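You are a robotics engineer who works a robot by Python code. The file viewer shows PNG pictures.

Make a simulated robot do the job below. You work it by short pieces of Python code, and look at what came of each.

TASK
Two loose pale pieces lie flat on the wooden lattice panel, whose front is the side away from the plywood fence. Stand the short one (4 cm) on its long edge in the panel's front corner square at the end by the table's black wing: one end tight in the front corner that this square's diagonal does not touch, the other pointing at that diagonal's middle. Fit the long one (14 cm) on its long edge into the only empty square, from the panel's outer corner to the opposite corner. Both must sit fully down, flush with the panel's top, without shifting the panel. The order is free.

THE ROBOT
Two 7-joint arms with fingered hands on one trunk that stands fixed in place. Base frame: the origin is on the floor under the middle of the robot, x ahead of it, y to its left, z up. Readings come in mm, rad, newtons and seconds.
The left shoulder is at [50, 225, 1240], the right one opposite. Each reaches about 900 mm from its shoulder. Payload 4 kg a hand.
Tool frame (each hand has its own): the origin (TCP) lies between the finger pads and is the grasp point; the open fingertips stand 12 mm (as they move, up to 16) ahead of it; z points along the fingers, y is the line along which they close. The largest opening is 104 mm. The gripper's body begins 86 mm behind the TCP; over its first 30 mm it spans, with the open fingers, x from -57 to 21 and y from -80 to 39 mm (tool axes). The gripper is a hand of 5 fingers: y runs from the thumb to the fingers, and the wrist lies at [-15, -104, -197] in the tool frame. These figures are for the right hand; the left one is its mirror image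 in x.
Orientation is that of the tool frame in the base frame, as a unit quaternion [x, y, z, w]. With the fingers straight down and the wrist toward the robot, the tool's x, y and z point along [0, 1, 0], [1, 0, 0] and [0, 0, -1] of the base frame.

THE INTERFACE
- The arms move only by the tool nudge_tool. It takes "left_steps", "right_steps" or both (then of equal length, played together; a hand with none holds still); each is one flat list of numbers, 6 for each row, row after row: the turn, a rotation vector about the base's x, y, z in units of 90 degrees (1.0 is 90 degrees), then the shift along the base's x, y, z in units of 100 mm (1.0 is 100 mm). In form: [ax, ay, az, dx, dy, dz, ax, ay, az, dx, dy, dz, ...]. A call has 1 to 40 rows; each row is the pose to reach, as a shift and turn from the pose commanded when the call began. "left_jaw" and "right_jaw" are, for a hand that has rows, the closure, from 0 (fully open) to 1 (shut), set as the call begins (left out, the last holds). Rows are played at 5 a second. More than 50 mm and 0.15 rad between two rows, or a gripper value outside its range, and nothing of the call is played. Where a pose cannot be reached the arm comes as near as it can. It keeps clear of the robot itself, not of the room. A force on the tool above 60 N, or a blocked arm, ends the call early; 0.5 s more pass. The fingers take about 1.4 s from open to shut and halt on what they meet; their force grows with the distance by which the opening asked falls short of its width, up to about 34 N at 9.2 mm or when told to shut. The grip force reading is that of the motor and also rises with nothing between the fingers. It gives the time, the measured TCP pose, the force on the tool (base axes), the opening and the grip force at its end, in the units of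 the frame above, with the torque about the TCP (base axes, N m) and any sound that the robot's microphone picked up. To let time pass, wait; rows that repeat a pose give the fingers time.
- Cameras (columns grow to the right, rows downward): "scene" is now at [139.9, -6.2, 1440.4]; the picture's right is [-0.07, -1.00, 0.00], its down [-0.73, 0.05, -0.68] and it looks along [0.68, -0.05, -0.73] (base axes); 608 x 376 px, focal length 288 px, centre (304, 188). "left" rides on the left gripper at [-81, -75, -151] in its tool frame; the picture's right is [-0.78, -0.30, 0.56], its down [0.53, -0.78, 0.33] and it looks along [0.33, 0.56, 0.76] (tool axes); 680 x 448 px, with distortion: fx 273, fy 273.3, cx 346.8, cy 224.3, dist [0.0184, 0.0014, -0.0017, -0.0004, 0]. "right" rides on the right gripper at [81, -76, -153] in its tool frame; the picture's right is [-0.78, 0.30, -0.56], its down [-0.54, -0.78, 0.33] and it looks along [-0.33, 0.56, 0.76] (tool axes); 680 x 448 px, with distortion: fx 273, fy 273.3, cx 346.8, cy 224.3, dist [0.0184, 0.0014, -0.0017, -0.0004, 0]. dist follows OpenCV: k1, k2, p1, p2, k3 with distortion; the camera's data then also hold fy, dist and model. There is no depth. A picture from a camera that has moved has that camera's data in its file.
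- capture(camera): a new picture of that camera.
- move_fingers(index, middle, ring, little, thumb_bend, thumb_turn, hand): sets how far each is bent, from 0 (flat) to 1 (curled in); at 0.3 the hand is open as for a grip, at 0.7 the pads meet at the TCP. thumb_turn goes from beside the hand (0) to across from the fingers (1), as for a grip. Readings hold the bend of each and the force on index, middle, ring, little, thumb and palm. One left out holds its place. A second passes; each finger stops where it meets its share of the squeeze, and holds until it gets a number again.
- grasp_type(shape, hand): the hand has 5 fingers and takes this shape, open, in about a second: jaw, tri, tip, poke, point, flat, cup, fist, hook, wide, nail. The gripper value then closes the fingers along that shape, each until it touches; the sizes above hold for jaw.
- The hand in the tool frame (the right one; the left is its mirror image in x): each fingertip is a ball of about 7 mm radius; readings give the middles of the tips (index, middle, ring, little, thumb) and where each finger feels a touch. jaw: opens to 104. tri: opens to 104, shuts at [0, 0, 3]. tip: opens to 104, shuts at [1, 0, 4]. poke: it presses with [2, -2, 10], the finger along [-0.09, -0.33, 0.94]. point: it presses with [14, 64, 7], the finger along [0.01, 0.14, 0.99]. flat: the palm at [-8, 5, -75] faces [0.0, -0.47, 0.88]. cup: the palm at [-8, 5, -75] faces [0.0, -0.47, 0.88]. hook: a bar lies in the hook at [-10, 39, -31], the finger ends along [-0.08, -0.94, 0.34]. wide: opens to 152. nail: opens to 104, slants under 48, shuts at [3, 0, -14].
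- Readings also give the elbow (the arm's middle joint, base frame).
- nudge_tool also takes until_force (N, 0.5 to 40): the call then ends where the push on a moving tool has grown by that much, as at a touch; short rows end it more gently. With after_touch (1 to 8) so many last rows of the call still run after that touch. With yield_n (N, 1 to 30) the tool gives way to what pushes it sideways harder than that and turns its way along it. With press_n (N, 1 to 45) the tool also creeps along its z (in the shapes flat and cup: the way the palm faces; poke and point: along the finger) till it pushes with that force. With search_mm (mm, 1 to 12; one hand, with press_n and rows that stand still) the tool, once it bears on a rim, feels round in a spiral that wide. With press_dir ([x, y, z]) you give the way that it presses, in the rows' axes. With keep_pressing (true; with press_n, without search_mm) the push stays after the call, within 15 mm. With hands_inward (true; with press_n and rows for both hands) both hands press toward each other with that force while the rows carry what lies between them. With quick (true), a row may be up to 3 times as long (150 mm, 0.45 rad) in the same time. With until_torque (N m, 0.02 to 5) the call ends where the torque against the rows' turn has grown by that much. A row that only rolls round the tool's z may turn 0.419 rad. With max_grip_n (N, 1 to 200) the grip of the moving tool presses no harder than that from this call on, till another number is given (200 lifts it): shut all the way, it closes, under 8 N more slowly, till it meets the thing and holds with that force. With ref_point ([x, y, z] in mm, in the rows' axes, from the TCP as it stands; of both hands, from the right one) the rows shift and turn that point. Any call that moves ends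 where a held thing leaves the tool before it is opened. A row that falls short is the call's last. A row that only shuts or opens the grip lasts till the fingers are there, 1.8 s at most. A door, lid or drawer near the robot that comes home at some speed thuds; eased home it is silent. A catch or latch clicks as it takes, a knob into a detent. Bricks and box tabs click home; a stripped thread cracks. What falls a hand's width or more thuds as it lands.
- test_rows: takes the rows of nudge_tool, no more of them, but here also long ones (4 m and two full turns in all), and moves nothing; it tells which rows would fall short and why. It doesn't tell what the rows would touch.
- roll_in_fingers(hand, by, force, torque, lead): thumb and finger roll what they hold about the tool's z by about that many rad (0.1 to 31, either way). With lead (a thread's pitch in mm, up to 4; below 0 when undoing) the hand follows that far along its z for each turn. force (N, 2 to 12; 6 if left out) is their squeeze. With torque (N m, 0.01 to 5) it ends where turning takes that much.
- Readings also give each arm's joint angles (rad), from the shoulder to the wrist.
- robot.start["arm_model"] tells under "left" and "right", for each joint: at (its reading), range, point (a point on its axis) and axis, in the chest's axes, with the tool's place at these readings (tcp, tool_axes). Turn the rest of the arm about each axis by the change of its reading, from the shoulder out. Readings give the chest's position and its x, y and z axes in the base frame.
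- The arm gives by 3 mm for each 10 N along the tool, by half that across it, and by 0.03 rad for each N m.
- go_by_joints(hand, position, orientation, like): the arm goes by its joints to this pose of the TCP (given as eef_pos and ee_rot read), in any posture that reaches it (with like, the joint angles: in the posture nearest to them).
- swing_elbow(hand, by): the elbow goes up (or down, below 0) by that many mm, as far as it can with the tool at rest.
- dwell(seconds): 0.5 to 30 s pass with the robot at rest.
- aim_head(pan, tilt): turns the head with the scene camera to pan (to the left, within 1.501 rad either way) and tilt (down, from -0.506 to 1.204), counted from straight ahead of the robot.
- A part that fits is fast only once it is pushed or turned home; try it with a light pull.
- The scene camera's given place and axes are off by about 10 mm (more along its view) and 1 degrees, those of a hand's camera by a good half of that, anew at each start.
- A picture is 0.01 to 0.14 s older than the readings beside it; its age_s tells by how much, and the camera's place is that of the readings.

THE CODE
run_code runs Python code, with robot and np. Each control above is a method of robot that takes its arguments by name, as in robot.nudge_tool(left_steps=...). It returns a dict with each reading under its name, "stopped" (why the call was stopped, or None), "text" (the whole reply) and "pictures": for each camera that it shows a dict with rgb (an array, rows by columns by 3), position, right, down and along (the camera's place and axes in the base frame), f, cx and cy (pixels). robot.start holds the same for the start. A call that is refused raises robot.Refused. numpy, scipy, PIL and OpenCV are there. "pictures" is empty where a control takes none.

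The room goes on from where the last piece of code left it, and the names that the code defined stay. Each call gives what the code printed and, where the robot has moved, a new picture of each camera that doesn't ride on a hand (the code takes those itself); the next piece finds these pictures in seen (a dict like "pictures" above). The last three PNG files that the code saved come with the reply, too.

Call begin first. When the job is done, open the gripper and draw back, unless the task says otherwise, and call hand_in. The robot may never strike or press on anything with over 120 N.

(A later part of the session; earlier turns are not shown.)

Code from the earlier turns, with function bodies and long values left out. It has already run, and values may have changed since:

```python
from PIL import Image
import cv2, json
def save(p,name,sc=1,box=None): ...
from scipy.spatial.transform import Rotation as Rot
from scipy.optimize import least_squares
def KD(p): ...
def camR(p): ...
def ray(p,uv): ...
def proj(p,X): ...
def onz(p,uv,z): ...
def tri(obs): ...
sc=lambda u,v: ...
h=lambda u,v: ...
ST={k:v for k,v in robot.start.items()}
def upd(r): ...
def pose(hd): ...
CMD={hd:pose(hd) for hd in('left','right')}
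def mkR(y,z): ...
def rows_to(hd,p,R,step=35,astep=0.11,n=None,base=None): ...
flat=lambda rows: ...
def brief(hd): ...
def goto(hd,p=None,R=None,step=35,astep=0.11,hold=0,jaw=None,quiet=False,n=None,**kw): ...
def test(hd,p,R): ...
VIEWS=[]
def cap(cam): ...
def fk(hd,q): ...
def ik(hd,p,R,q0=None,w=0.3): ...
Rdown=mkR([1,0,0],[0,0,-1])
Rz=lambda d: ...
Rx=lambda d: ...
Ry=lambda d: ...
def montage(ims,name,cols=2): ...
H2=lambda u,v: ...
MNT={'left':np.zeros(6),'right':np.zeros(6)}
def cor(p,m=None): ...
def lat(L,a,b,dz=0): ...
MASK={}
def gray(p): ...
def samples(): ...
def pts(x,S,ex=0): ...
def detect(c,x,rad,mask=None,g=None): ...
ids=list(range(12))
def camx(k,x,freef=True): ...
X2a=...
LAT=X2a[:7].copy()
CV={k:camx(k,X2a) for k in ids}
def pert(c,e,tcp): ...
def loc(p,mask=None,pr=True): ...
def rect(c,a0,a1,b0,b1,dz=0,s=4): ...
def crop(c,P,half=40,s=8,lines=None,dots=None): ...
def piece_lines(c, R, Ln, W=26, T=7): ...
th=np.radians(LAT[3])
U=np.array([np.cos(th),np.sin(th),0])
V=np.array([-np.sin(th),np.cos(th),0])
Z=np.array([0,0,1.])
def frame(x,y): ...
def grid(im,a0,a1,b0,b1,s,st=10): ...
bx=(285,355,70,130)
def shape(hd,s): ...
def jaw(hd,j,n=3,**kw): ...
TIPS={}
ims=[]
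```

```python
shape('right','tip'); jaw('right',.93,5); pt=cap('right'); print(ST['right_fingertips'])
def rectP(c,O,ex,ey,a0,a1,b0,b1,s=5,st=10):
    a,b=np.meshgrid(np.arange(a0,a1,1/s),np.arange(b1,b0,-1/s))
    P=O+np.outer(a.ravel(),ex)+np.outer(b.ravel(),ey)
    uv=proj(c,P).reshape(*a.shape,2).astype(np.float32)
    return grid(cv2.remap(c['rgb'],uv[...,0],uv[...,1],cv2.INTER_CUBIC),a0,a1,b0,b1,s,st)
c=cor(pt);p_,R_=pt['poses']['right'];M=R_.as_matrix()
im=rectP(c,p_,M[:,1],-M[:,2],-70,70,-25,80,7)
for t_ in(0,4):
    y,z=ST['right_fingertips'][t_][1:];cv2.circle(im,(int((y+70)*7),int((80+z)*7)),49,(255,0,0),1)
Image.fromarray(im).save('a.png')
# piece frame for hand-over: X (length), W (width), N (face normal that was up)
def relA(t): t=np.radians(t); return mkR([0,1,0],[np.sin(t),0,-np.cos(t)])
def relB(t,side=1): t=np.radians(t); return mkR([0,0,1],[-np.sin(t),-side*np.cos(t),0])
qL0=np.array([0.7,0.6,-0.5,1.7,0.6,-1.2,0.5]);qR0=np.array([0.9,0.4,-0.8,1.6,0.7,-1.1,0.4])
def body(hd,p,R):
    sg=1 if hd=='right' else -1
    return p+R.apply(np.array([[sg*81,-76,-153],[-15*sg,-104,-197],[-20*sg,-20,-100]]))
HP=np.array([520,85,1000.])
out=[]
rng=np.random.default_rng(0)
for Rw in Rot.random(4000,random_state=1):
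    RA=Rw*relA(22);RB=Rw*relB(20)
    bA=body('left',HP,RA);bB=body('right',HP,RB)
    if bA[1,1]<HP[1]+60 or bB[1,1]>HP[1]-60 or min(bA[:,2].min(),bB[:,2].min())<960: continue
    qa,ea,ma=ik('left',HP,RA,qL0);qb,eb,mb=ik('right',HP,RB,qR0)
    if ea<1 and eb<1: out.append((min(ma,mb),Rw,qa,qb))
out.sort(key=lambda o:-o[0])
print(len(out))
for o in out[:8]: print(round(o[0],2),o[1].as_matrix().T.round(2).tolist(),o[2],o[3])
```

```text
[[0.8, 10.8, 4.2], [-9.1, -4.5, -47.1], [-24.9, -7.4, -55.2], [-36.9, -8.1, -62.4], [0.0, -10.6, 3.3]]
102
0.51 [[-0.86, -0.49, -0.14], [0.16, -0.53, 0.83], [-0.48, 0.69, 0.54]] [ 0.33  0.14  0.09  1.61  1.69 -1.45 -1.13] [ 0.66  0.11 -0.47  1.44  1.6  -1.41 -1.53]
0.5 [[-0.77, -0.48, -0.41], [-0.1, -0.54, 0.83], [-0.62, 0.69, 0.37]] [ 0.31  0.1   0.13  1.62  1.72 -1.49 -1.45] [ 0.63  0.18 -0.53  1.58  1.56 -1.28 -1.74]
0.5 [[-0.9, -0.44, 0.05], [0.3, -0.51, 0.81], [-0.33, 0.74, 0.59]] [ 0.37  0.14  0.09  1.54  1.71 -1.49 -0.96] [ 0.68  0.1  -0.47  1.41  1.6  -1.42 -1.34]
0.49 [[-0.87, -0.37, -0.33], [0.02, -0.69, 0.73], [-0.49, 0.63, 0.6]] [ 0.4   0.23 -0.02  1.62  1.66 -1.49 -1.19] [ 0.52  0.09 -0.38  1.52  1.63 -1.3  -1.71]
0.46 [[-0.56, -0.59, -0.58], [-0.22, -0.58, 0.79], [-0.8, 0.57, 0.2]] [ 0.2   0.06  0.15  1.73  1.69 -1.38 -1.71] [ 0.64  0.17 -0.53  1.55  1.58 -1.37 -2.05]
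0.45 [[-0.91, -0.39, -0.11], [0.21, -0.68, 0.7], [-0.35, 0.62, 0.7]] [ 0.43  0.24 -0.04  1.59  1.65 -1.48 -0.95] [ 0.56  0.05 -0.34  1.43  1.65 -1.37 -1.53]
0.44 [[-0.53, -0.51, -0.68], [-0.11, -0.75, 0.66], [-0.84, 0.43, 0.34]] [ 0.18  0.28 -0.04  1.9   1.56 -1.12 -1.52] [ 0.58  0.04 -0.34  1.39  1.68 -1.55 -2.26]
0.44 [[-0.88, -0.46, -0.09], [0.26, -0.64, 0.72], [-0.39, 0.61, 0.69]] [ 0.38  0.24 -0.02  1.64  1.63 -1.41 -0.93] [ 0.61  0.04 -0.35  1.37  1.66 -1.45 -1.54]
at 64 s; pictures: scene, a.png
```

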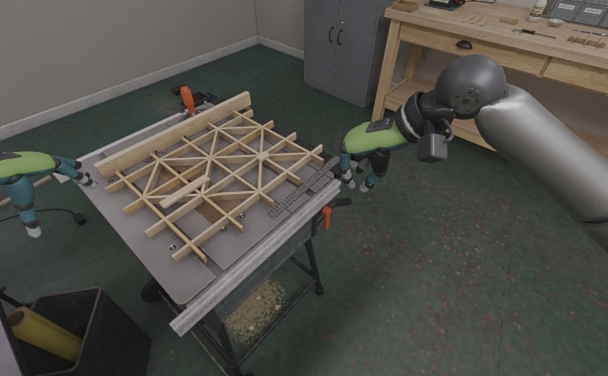

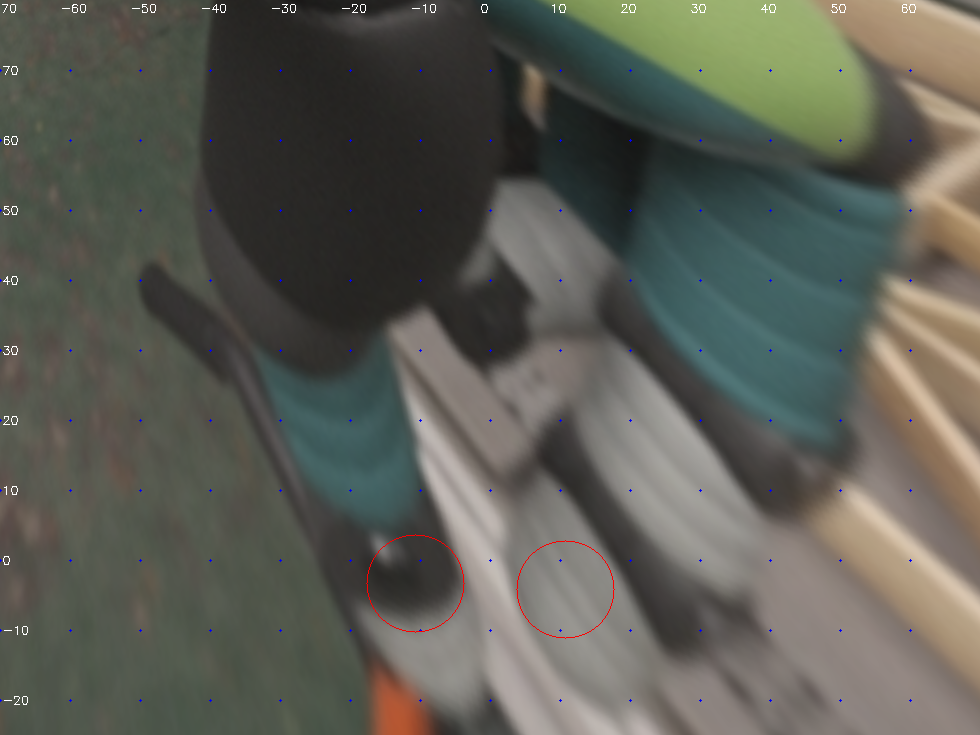

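```python
Xh=np.array([-.87,-.45,-.15]);Xh/=np.linalg.norm(Xh);Wh=np.array([.15,-.56,.81]);Wh-=Xh*(Wh@Xh);Wh/=np.linalg.norm(Wh)
RH=frame(Xh,Wh);Nh=np.cross(Xh,Wh)
HP=np.array([520,85,1000.])
TIPZ=3.6
def tcp_for(ball,R): return np.array(ball)-R.apply([0,0,TIPZ])
RA=RH*relA(22);RB=RH*relB(25)
pA=tcp_for(HP+RH.apply([-10,0,2]),RA);pB=tcp_for(HP+RH.apply([10,3,0]),RB)
print(pA,pB)
shape('left','tip');jaw('left',.76,4)
print(test('left',pA,RA)); print(test('right',pB-50*RB.apply([0,0,1]),RB))
```

```text
[ 527.54   93.84 1004.72] [ 510.83   76.25 1003.35]
every row is in reach
left fingertips at the last pose, as now bent (base frame): [[531.0, 79.0, 1018.0], [532.0, 135.0, 1028.0], [547.0, 145.0, 1030.0], [557.0, 153.0, 1032.0], [525.0, 102.0, 986.0]]
every row is in reach
right fingertips at the last pose, as now bent (base frame): [[494.0, 51.0, 1040.0], [498.0, 7.0, 1070.0], [511.0, 2.0, 1082.0], [520.0, -2.0, 1092.0], [505.0, 35.0, 1029.0]]
at 67 s; pictures: scene
```

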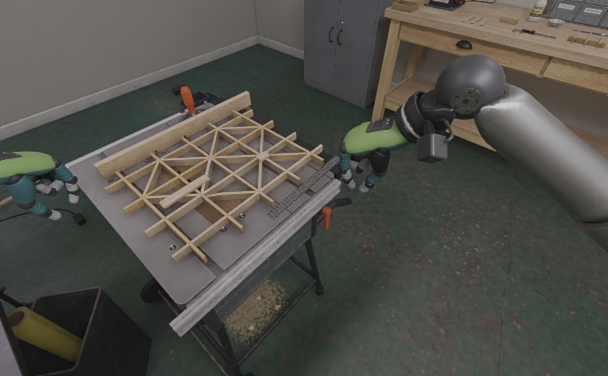

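```python
def fine(hd,p,R=None,tol=.5,it=3,quiet=False,**kw):
    """closed-loop move: base every move on the measured pose"""
    if R is None:R=CMD[hd][1]
    p=np.array(p,float)
    for i in range(it):
        CMD[hd]=pose(hd)
        e=np.linalg.norm(CMD[hd][0]-p);a=(R*CMD[hd][1].inv()).magnitude()
        if e<tol and a<.004:break
        r=goto(hd,p,R,hold=2,quiet=True,**kw)
        if r['stopped']:return r
    CMD[hd]=(p,R)
    if not quiet:brief(hd)
fine('right',pB-120*RB.apply([0,0,1]),RB,it=1); jaw('right',.82,3)
fine('left',pA,RA)
fine('right',pB-50*RB.apply([0,0,1]),RB)
a=cap('left');b=cap('right')
save(a,'a.png',2);save(b,'b.png',2)
print(ST['left_joint angles'],ST['right_joint angles'],ST['left_elbow'],ST['right_elbow'])
```

```text
right t 70.0 p [ 480.6   -5.9 1086.1] err [-2.08  2.03  1.99] aerr [-0.06  0.2   0.19] F [0.1, 0.2, 0.2] open 5.9 ff [0.0, 0.1, 0.0, 0.0, 0.1, 0.0] stop None
left t 76.2 p [ 527.    93.2 1004.1] err [-0.54 -0.64 -0.62] aerr [ 0.2   0.12 -0.13] F [0.6, 0.3, 0.9] open 22.9 ff [0.0, 0.0, 0.0, 0.0, 0.0, 0.1] stop None
right t 78.9 p [ 500.2   40.7 1036.6] err [ 1.1  -0.47 -0.4 ] aerr [-0.04  0.1   0.15] F [-0.8, -0.2, -0.1] open 16.5 ff [0.1, 0.1, 0.0, 0.1, 0.1, 0.0] stop None
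[0.414, 0.49, -0.279, 1.562, 2.058, -1.164, -1.223] [0.7, 0.428, -0.663, 1.682, 1.878, -1.105, -1.503] [192.1, 385.3, 960.7] [271.5, -361.3, 1002.3]
at 79 s; pictures: scene, a.png, b.png
```

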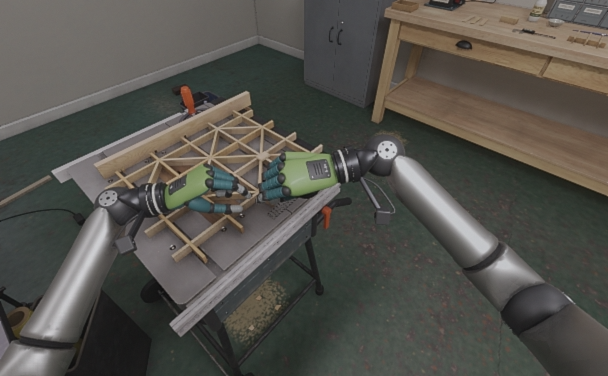

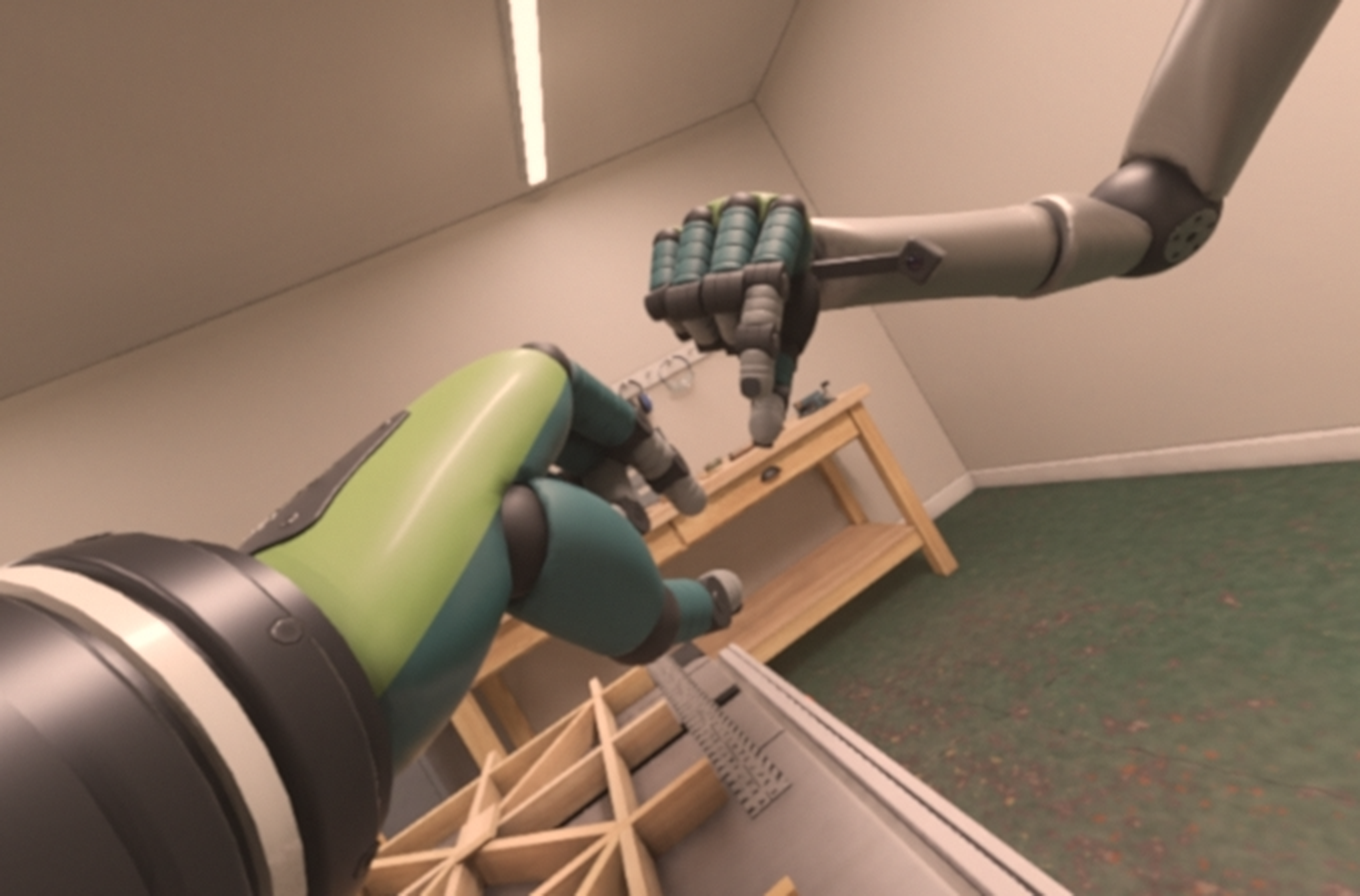

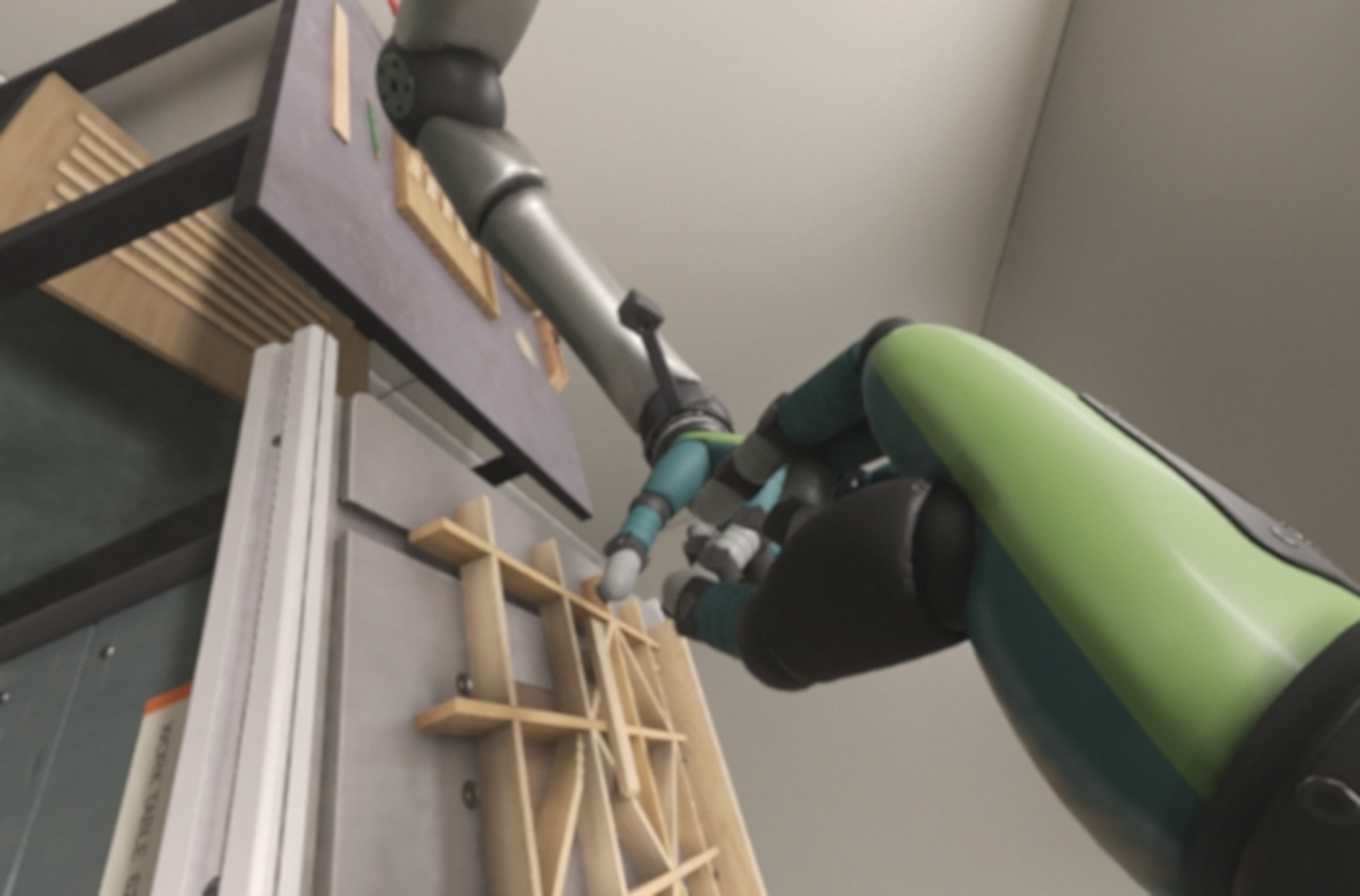

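```python
upd(robot.aim_head(pan=1.2,tilt=0.9)); s1=cap('scene'); save(s1,'c.png',2)
upd(robot.aim_head(pan=0.2,tilt=0.85))
RB=RH*relB(38); pB=tcp_for(HP+RH.apply([10,3,0]),RB)
fine('right',pB-45*RB.apply([0,0,1]),RB,it=2)
for d in(25,12,0):
    r=goto('right',pB-d*RB.apply([0,0,1]),RB,step=5,hold=1,until_force=4); print(ST['left_finger forces'],ST['left_wrist_force'],r['text'][:0])
    if r['stopped']:break
a=cap('left');b=cap('right')
montage([crop(cor(a),HP,90,4),crop(cor(b),HP,90,4)],'a.png')
```

```text
right t 84.2 p [ 491.5   45.6 1027.6] err [0.33 1.95 0.06] aerr [0.13 0.03 0.18] F [-1.1, -0.4, 0.8] open 16.5 ff [0.1, 0.0, 0.1, 0.0, 0.0, 0.0] stop None
right t 85.6 p [ 499.4   59.7 1016.3] err [-0.21  1.59 -0.29] aerr [0.13 0.03 0.18] F [0.1, -0.1, -0.1] open 16.5 ff [0.1, 0.0, 0.0, 0.1, 0.0, 0.0] stop None
[0.1, 0.0, 0.0, 0.0, 0.1, 0.0] [0.4, 0.0, 0.4] 
right t 86.9 p [ 503.6   69.  1009.1] err [-1.49  1.5  -0.37] aerr [0.13 0.03 0.18] F [0.0, -0.8, 0.3] open 16.5 ff [0.0, 0.0, 0.1, 0.0, 0.1, 0.0] stop None
[0.1, 0.1, 0.1, 0.0, 0.0, 0.0] [0.1, -0.2, 0.2] 
right t 88.0 p [ 510.2   77.3 1003.6] err [0.05 1.13 0.7 ] aerr [0.13 0.03 0.18] F [0.3, 0.3, -0.4] open 16.5 ff [0.0, 0.1, 0.1, 0.1, 0.0, 0.1] stop None
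[0.1, 0.0, 0.0, 0.0, 0.2, 0.0] [-0.6, -0.3, 0.6]
at 88 s; pictures: scene, c.png, a.png
```

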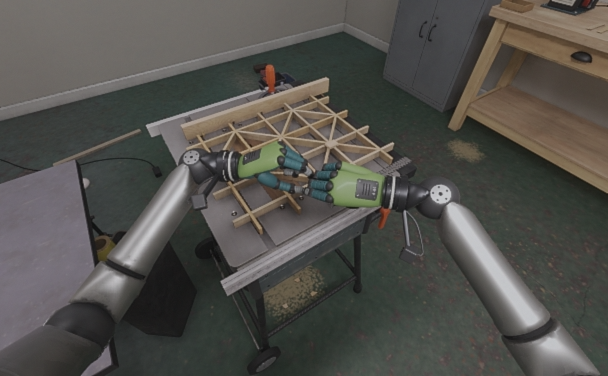

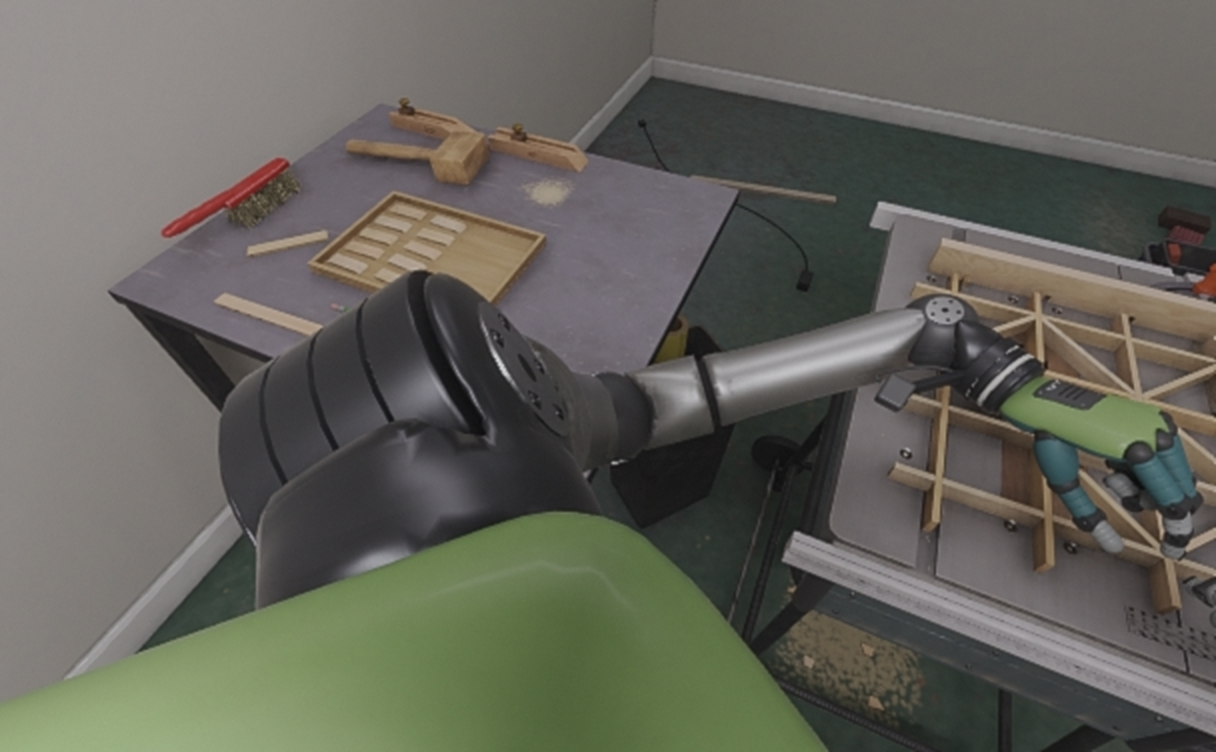

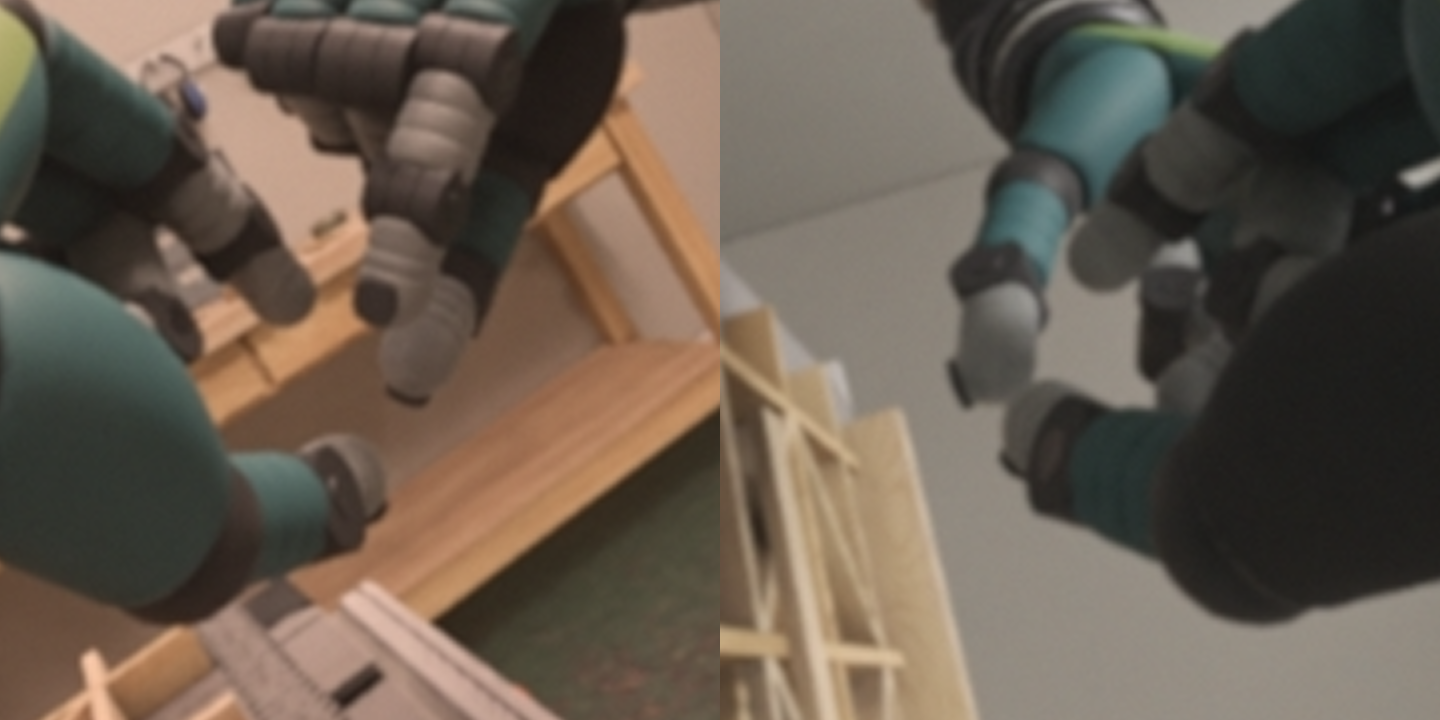

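```python
print(tri([(VIEWS[-4],H2(588,515)) if False else (cor([v for v in VIEWS if v['cam']=='right'][-2]),H2(588,513)),(s1,H2(738,192))]))
goto('right',pB-80*RB.apply([0,0,1]),RB,step=15)
cl=cor(a); 
Pv=np.array([500,-20,1030.]); dv=cl['position']-Pv; dv/=np.linalg.norm(dv)
best=[]
for ang in range(0,360,15):
    z0=np.cross(dv,[0,0,1]);z0/=np.linalg.norm(z0); z=Rot.from_rotvec(dv*np.radians(ang)).apply(z0)
    Rv=mkR(np.cross(z,dv),z); q,e,mg=ik('right',Pv,Rv)
    if e<1: print(ang,round(mg,2),q,body('right',Pv,Rv).round().tolist(),np.degrees((Rv*RB.inv()).magnitude()).round()); best.append((ang,Rv))
```

```text
(array([692.92, 928.92, 755.81]), [array([-0.4, -0.1]), array([ 0.3, -0.3])])
right t 89.7 p [ 475.1   19.  1048.2] err [-1.3   0.64  1.5 ] aerr [0.13 0.03 0.18] F [0.1, 0.4, 0.0] open 16.5 ff [0.0, 0.1, 0.0, 0.0, 0.0, 0.1] stop None
0 0.02 [-0.27 -0.38 -0.12  1.88  2.36 -0.64 -2.63] [[330.0, 16.0, 956.0], [315.0, -88.0, 926.0], [410.0, -67.0, 1010.0]] 80.0
15 0.44 [-0.11  0.16 -0.54  2.08  1.4   0.29 -1.41] [[316.0, 11.0, 998.0], [295.0, -94.0, 980.0], [408.0, -68.0, 1036.0]] 79.0
30 0.29 [ 0.09  0.34 -0.72  2.22  2.34  0.67 -2.15] [[314.0, 10.0, 1042.0], [291.0, -97.0, 1038.0], [413.0, -67.0, 1062.0]] 80.0
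45 0.02 [-0.15 -0.38 -0.29  2.3  -0.03 -0.83 -0.37] [[322.0, 11.0, 1086.0], [300.0, -95.0, 1095.0], [424.0, -64.0, 1086.0]] 83.0
60 0.02 [ 0.05 -0.38 -0.31  2.29 -0.19 -1.26 -0.22] [[341.0, 16.0, 1126.0], [324.0, -89.0, 1148.0], [441.0, -59.0, 1106.0]] 89.0
75 0.26 [ 0.36 -0.14 -0.42  2.2  -0.1  -1.68  0.12] [[370.0, 24.0, 1160.0], [360.0, -80.0, 1193.0], [463.0, -54.0, 1121.0]] 96.0
90 0.07 [ 0.63  0.03 -0.53  2.05  0.2  -1.94  0.4 ] [[405.0, 34.0, 1185.0], [405.0, -67.0, 1227.0], [487.0, -47.0, 1130.0]] 104.0
105 0.02 [ 0.92  0.2  -0.74  1.85  0.66 -1.99  0.69] [[446.0, 45.0, 1199.0], [458.0, -52.0, 1247.0], [512.0, -39.0, 1131.0]] 113.0
120 0.02 [ 1.11  0.23 -0.9   1.61  0.99 -1.99  0.78] [[488.0, 58.0, 1202.0], [513.0, -36.0, 1252.0], [537.0, -32.0, 1126.0]] 124.0
135 0.02 [ 1.27  0.2  -1.08  1.34  1.28 -1.99  0.76] [[530.0, 70.0, 1193.0], [568.0, -20.0, 1243.0], [560.0, -25.0, 1114.0]] 134.0
150 0.02 [ 1.41  0.12 -1.34  1.04  1.59 -1.99  0.67] [[569.0, 82.0, 1174.0], [619.0, -5.0, 1218.0], [579.0, -19.0, 1097.0]] 145.0
165 0.02 [ 1.58 -0.07 -1.9   0.65  2.13 -1.99  0.43] [[601.0, 92.0, 1145.0], [662.0, 9.0, 1181.0], [594.0, -14.0, 1075.0]] 157.0
315 0.02 [ 0.19 -0.38  0.06  1.09  2.74 -1.71 -2.98] [[424.0, 45.0, 870.0], [440.0, -49.0, 817.0], [451.0, -53.0, 945.0]] 96.0
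330 0.02 [-0.   -0.38 -0.    1.39  2.69 -1.35 -2.92] [[386.0, 34.0, 889.0], [389.0, -64.0, 841.0], [432.0, -59.0, 962.0]] 89.0
345 0.02 [-0.16 -0.38 -0.06  1.65  2.58 -0.99 -2.83] [[354.0, 24.0, 919.0], [347.0, -77.0, 878.0], [418.0, -64.0, 984.0]] 83.0
at 90 s; pictures: scene
```

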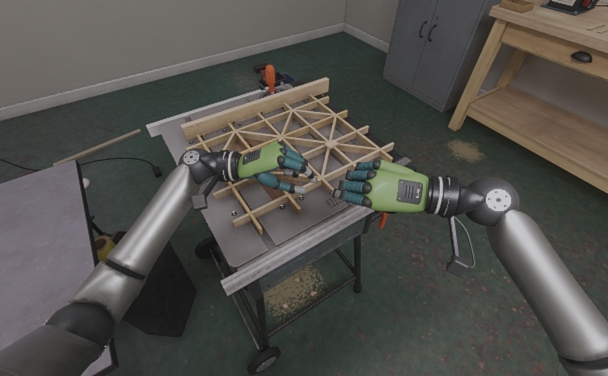

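```python
Rv=dict(best)[75]
print(test('right',Pv,Rv))
goto('right',Pv+[0,-20,0],Rv,hold=1); jaw('right',.93,4)
a=cap('left');c=cor(a);p_,R_=a['poses']['right'];M=R_.as_matrix()
im=rectP(c,p_,M[:,1],-M[:,2],-60,70,-25,90,7)
for t_ in(0,4):
    y,z=ST['right_fingertips'][t_][1:];cv2.circle(im,(int((y+60)*7),int((90+z)*7)),49,(255,0,0),1)
Image.fromarray(im).save('a.png')
```

```text
every row is in reach
right fingertips at the last pose, as now bent (base frame): [[515.0, -14.0, 1030.0], [487.0, -33.0, 1074.0], [487.0, -50.0, 1081.0], [487.0, -62.0, 1087.0], [485.0, -23.0, 1023.0]]
right t 93.3 p [ 499.2  -38.4 1030.8] err [-0.8  1.6  0.8] aerr [-0.06 -0.09 -0.32] F [-0.3, -0.2, 0.5] open 16.6 ff [0.0, 0.1, 0.0, 0.0, 0.0, 0.1] stop None
at 95 s; pictures: scene, a.png
```

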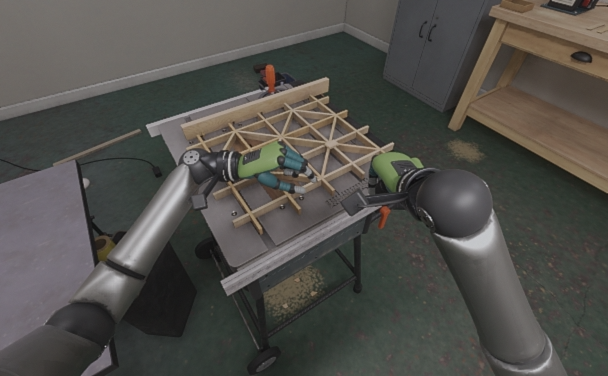

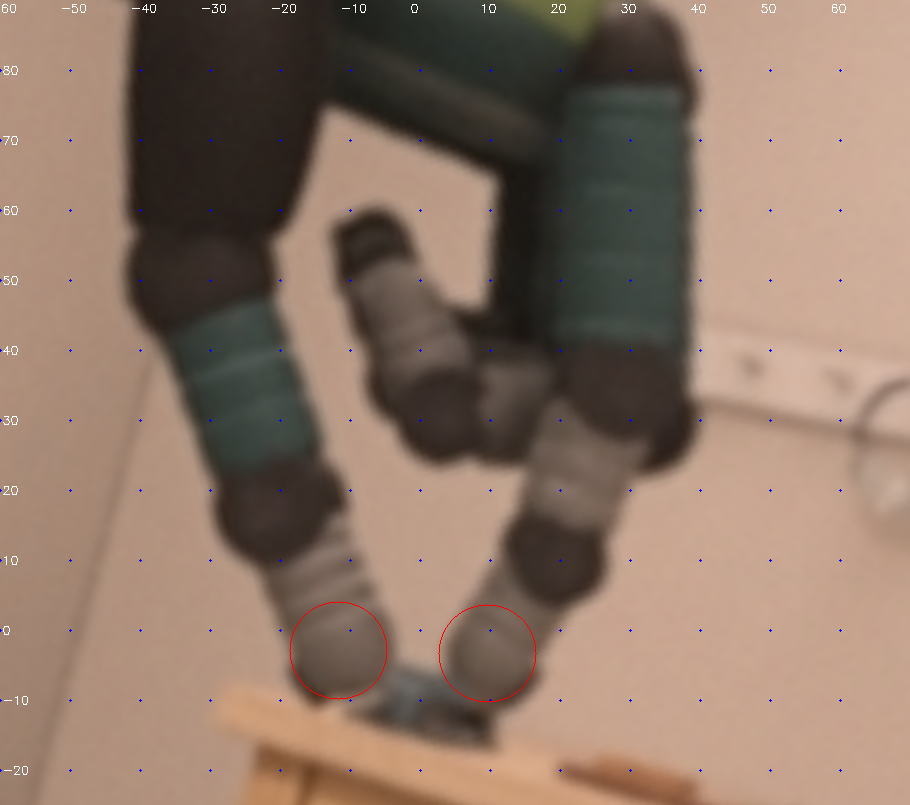

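```python
fine('right',[500,-130,1050],Rz(40)*Rdown,it=1)
RP=frame(U,V)  # lying piece frame: X=u, W=v, N=up
RA_L=RP*relA(20)
ballL=lat(LAT,66,145.3,3.8)
jaw('left',.62,3)
print(test('left',tcp_for(ballL+[0,0,70],RA_L),RA_L))
fine('left',tcp_for(ballL+[0,0,90],RA_L),RA_L,it=1)
fine('left',tcp_for(ballL+[0,0,25],RA_L),RA_L,step=15)
def tipsW(hd):
    p,R=pose(hd); return p+R.apply(np.array(ST[hd+'_fingertips']))
def tolat(P):
    d=np.atleast_2d(P)-LAT[:3]; return np.c_[d@U,d@V,d[:,2]]
def handmask(c,hd=None):
    m=MASK[c['cam']].copy()
    p,R=c['poses'][c['cam']]
    for P in([0,0,3],[0,20,3],[0,-20,3],[0,25,-20],[0,-25,-20]):
        u,v=proj(cor(c),p+R.apply(P))[0]; cv2.circle(m,(int(u),int(v)),30,0,-1)
    return m
a=cap('left');c=loc(a,handmask(a))
print(tolat(tipsW('left'))[[0,4]])
RLy=frame(U,-Z) # piece model: x length, y thickness, z width
montage([crop(c,lat(LAT,85,145,3.5),120,4,lines=piece_lines(lat(LAT,85.1,145.3,3.5),RLy,138,24))],'a.png',1)
bx=(0,170,120,175)
montage([grid(rect(CV[k],*bx,7,7),*bx,7) for k in(a['id'],6,10)],'b.png',1)
```

```text
right t 96.2 p [ 500.8 -129.3 1048.9] err [ 0.8  0.7 -1.1] aerr [0.2  0.16 0.1 ] F [0.2, 0.1, -0.6] open 7.2 ff [0.0, 0.0, 0.1, 0.1, 0.0, 0.0] stop None
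every row is in reach
left fingertips at the last pose, as now bent (base frame): [[687.0, 303.0, 955.0], [647.0, 300.0, 1000.0], [632.0, 310.0, 1002.0], [622.0, 318.0, 1005.0], [648.0, 265.0, 957.0]]
left t 102.0 p [668.1 285.4 979.2] err [ 1.04  1.28 -0.88] aerr [0.16 0.09 0.07] F [0.3, 0.4, -0.3] open 37.4 ff [0.0, 0.0, 0.0, 0.0, 0.0, 0.1] stop None
left t 104.9 p [666.7 284.4 914.8] err [-0.36  0.28 -0.28] aerr [ 0.11 -0.03  0.04] F [-0.8, -0.6, -0.4] open 37.4 ff [0.0, 0.1, 0.0, 0.0, 0.1, 0.0] stop None
loc 25 [-0.68  0.09 -0.96  0.03 -0.95  0.27] 169 0.09
[[ 66.19 172.65  28.49]
 [ 65.9  117.55  29.87]]
at 105 s; pictures: scene, a.png, b.png
```

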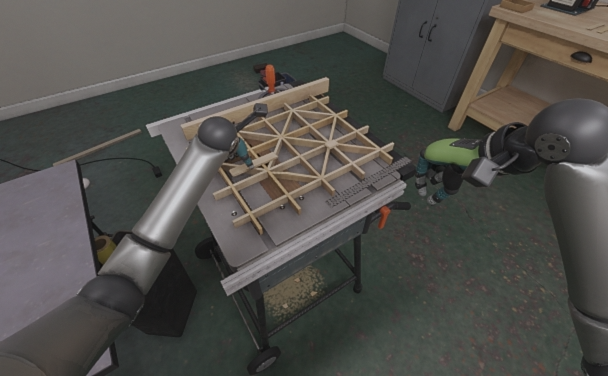

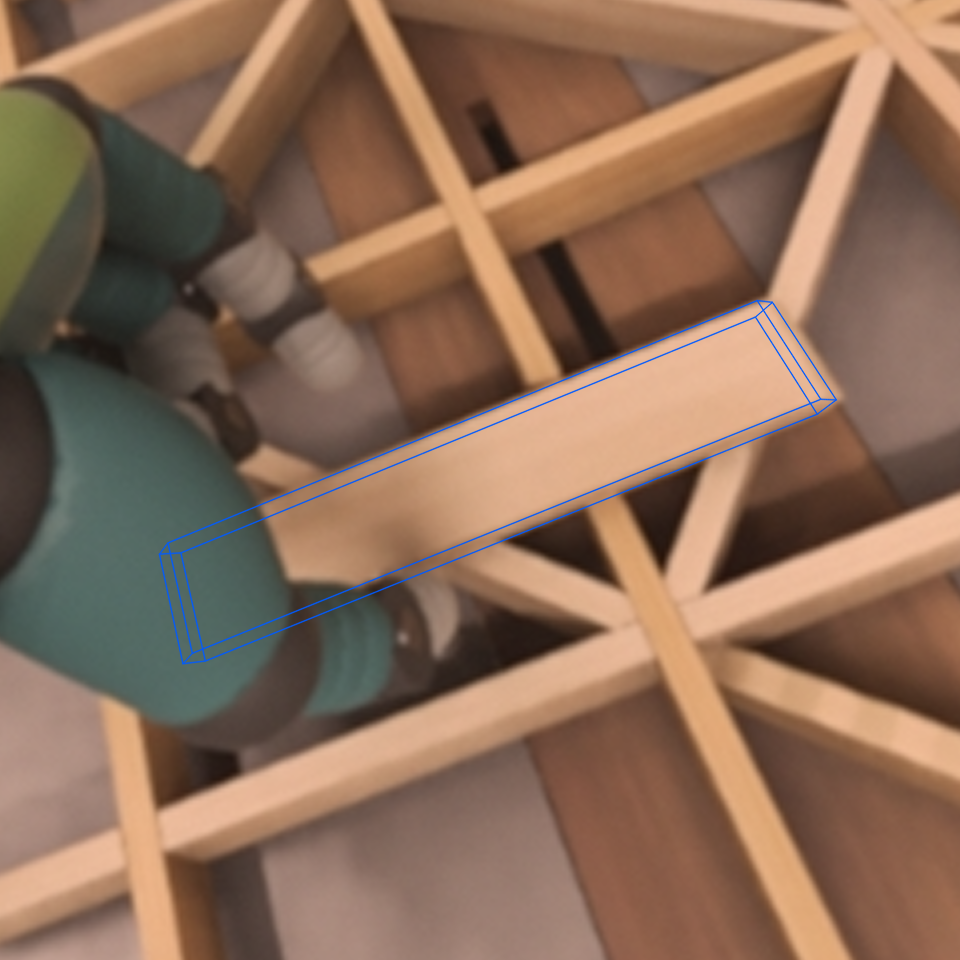

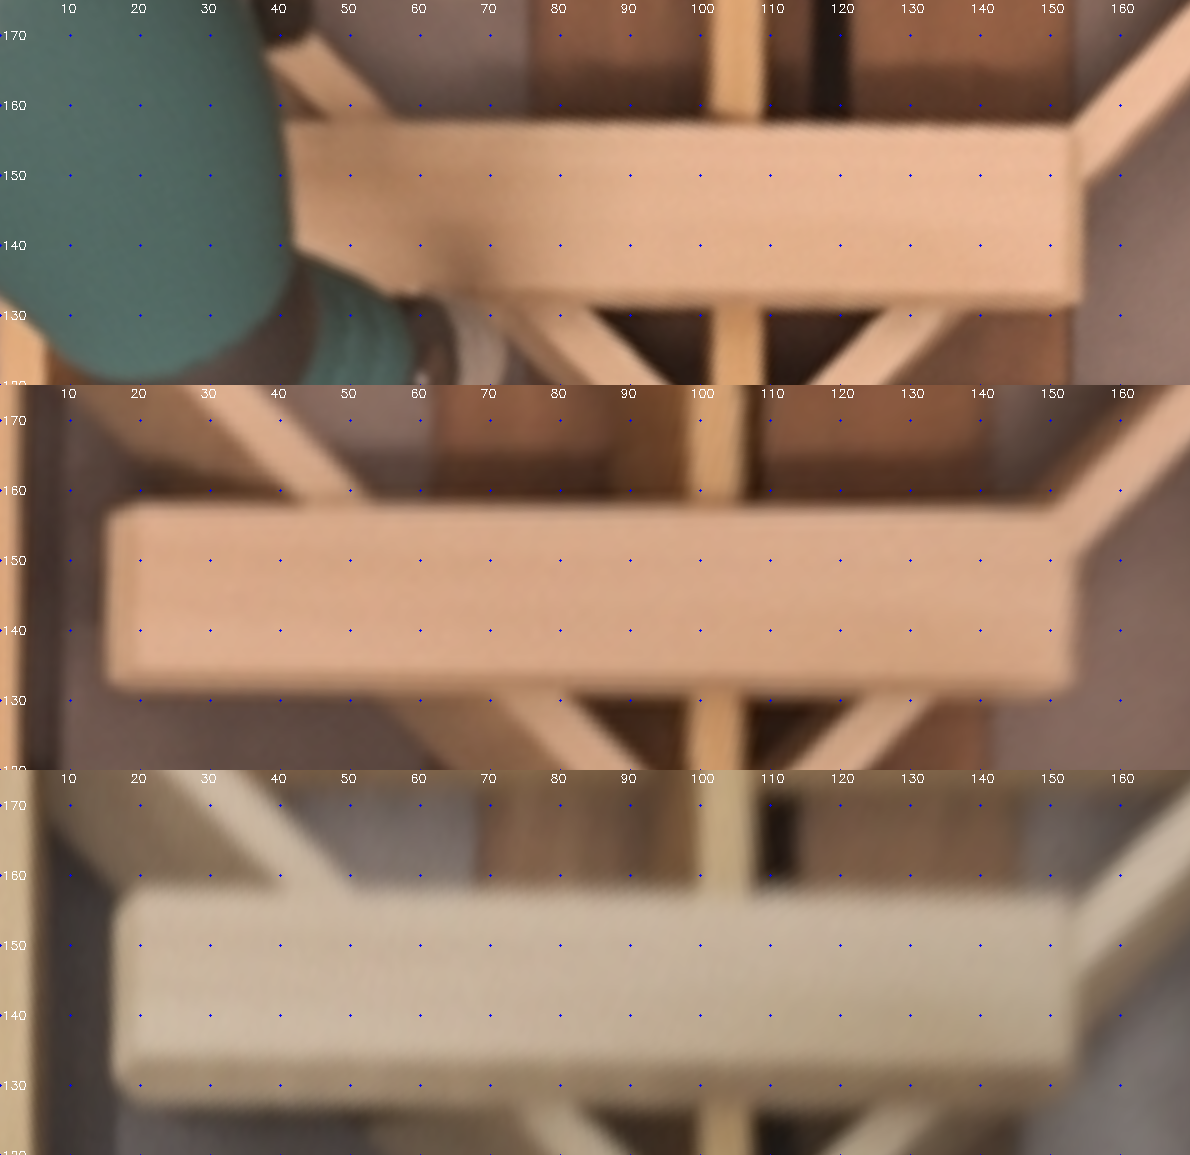

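```python
jaw('left',.68,3)
fine('left',tcp_for(ballL+[0,0,8],RA_L),RA_L,step=6,it=2,until_force=3)
fine('left',tcp_for(ballL+[0,0,0],RA_L),RA_L,step=3,it=3,tol=.7,until_force=3)
a=cap('left');c=loc(a,handmask(a))
print(tolat(tipsW('left'))[[0,4]],ST['left_finger forces'])
Image.fromarray(crop(c,lat(LAT,85,145,3.5),100,5)).save('a.png')
```

```text
left t 108.1 p [666.6 285.5 898.3] err [-0.46  1.38  0.22] aerr [ 0.11 -0.03  0.04] F [0.4, 0.4, 0.2] open 35.2 ff [0.1, 0.1, 0.0, 0.0, 0.0, 0.1] stop None
left t 110.9 p [666.9 282.5 890.4] err [-0.16 -1.62  0.32] aerr [0.01 0.03 0.06] F [0.1, 0.8, -0.1] open 35.2 ff [0.0, 0.1, 0.0, 0.0, 0.0, 0.1] stop None
loc 26 [ 0.66  0.8   0.17  0.95 -1.69  1.13] 147 0.1
[[ 67.01 167.75   2.95]
 [ 67.1  118.75   5.2 ]] [0.0, 0.1, 0.0, 0.0, 0.0, 0.1]
at 111 s; pictures: scene, a.png
```

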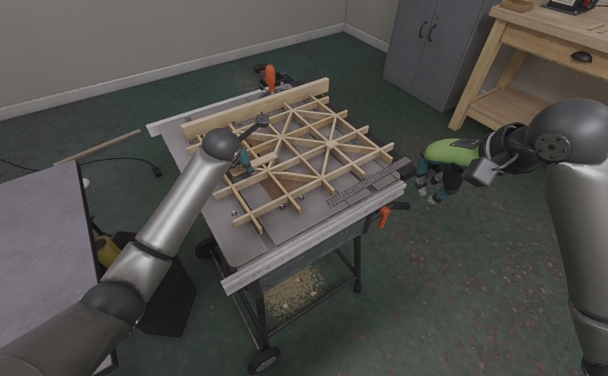

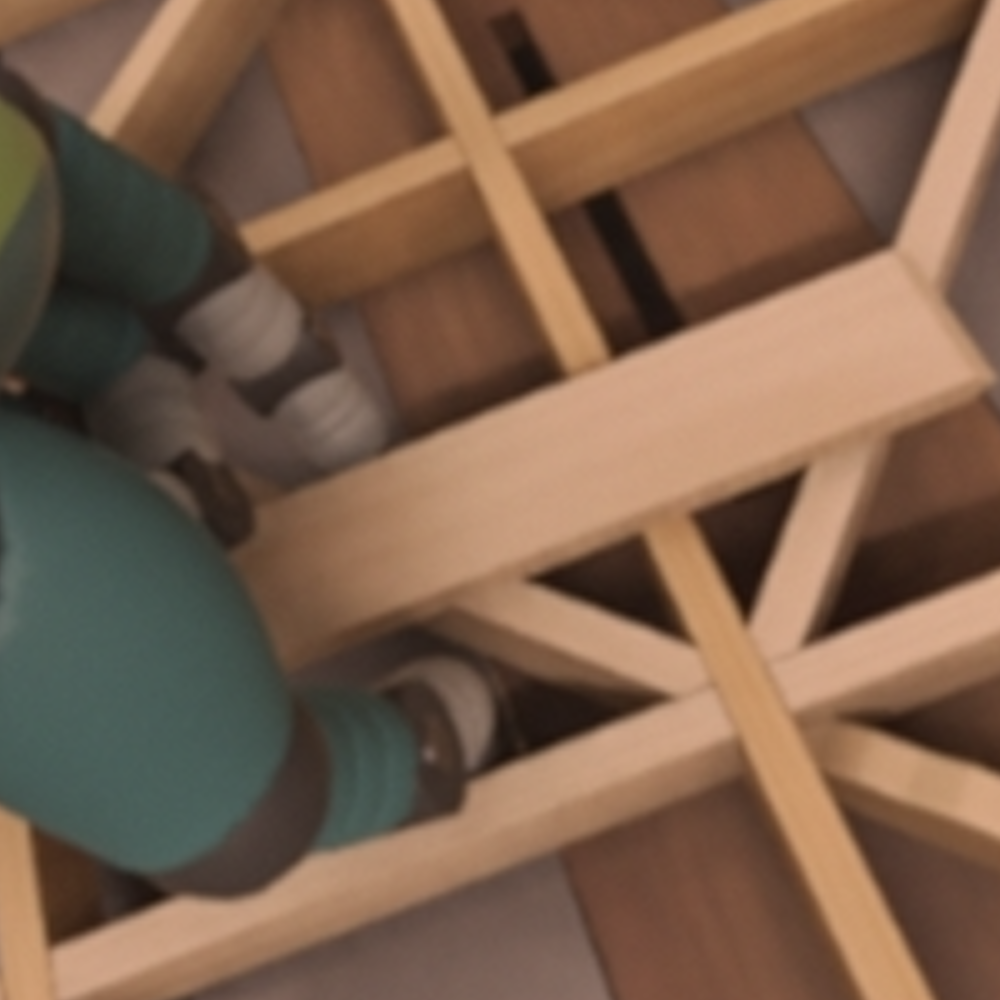

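```python
def rel(hd,d=(0,0,0),rv=(0,0,0),pivot=None,**kw):
    p,R=CMD[hd]; dR=Rot.from_rotvec(np.radians(rv)); 
    pn=p+np.array(d,float) if pivot is None else np.array(pivot)+dR.apply(p-pivot)+np.array(d,float)
    return goto(hd,pn,dR*R,**kw)
CMD['left']=c['tcp']
rel('left',1.0*V-0.3*Z,hold=1)
r=jaw('left',1.0,6,max_grip_n=6); brief('left'); print(ST['left_finger_force'],ST['left_fingertips'])
r=jaw('left',1.0,4); brief('left')
a0=cap('left');c0=loc(a0,handmask(a0))
rel('left',[0,0,12],step=3,hold=2)
a=cap('left');c=loc(a,handmask(a))
montage([crop(cc,cc['tcp'][0]+30*U,90,4) for cc in(c0,c)],'a.png')
```

```text
left t 111.4 p [667.6 283.9 889.6] err [-0.67 -0.11 -0.67] aerr [-0.05  0.1  -0.06] F [0.0, 0.3, -0.6] open 35.2 ff [0.0, 0.0, 0.1, 0.1, 0.1, 0.1] stop None
left t 113.7 p [667.6 283.9 889.4] err [-0.67 -0.11 -0.87] aerr [-0.05  0.1  -0.06] F [0.5, 0.6, -0.5] open 22.3 ff [4.9, 0.0, 0.1, 0.0, 4.9, 0.0] stop None
5.6 [[-1.2, 16.6, 4.4], [7.8, -2.4, -58.9], [25.6, -5.9, -64.1], [36.8, -5.5, -69.9], [-0.8, -17.2, 2.6]]
left t 114.6 p [667.6 283.9 889.5] err [-0.67 -0.11 -0.77] aerr [-0.05  0.1  -0.06] F [0.5, 1.0, -0.1] open 22.3 ff [4.9, 0.0, 0.1, 0.1, 4.9, 0.0] stop None
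loc 27 [ 0.14  0.19  0.26  0.01 -0.64  0.04] 144 0.09
left t 115.9 p [667.8 284.3 899.7] err [-0.47  0.29 -2.57] aerr [-0.05  0.1  -0.06] F [0.1, -0.1, -0.9] open 22.3 ff [5.0, 0.0, 0.0, 0.0, 4.9, 0.0] stop None
loc 28 [-0.57  0.34  0.52  0.43  0.78  0.05] 158 0.08
at 116 s; pictures: scene, a.png
```

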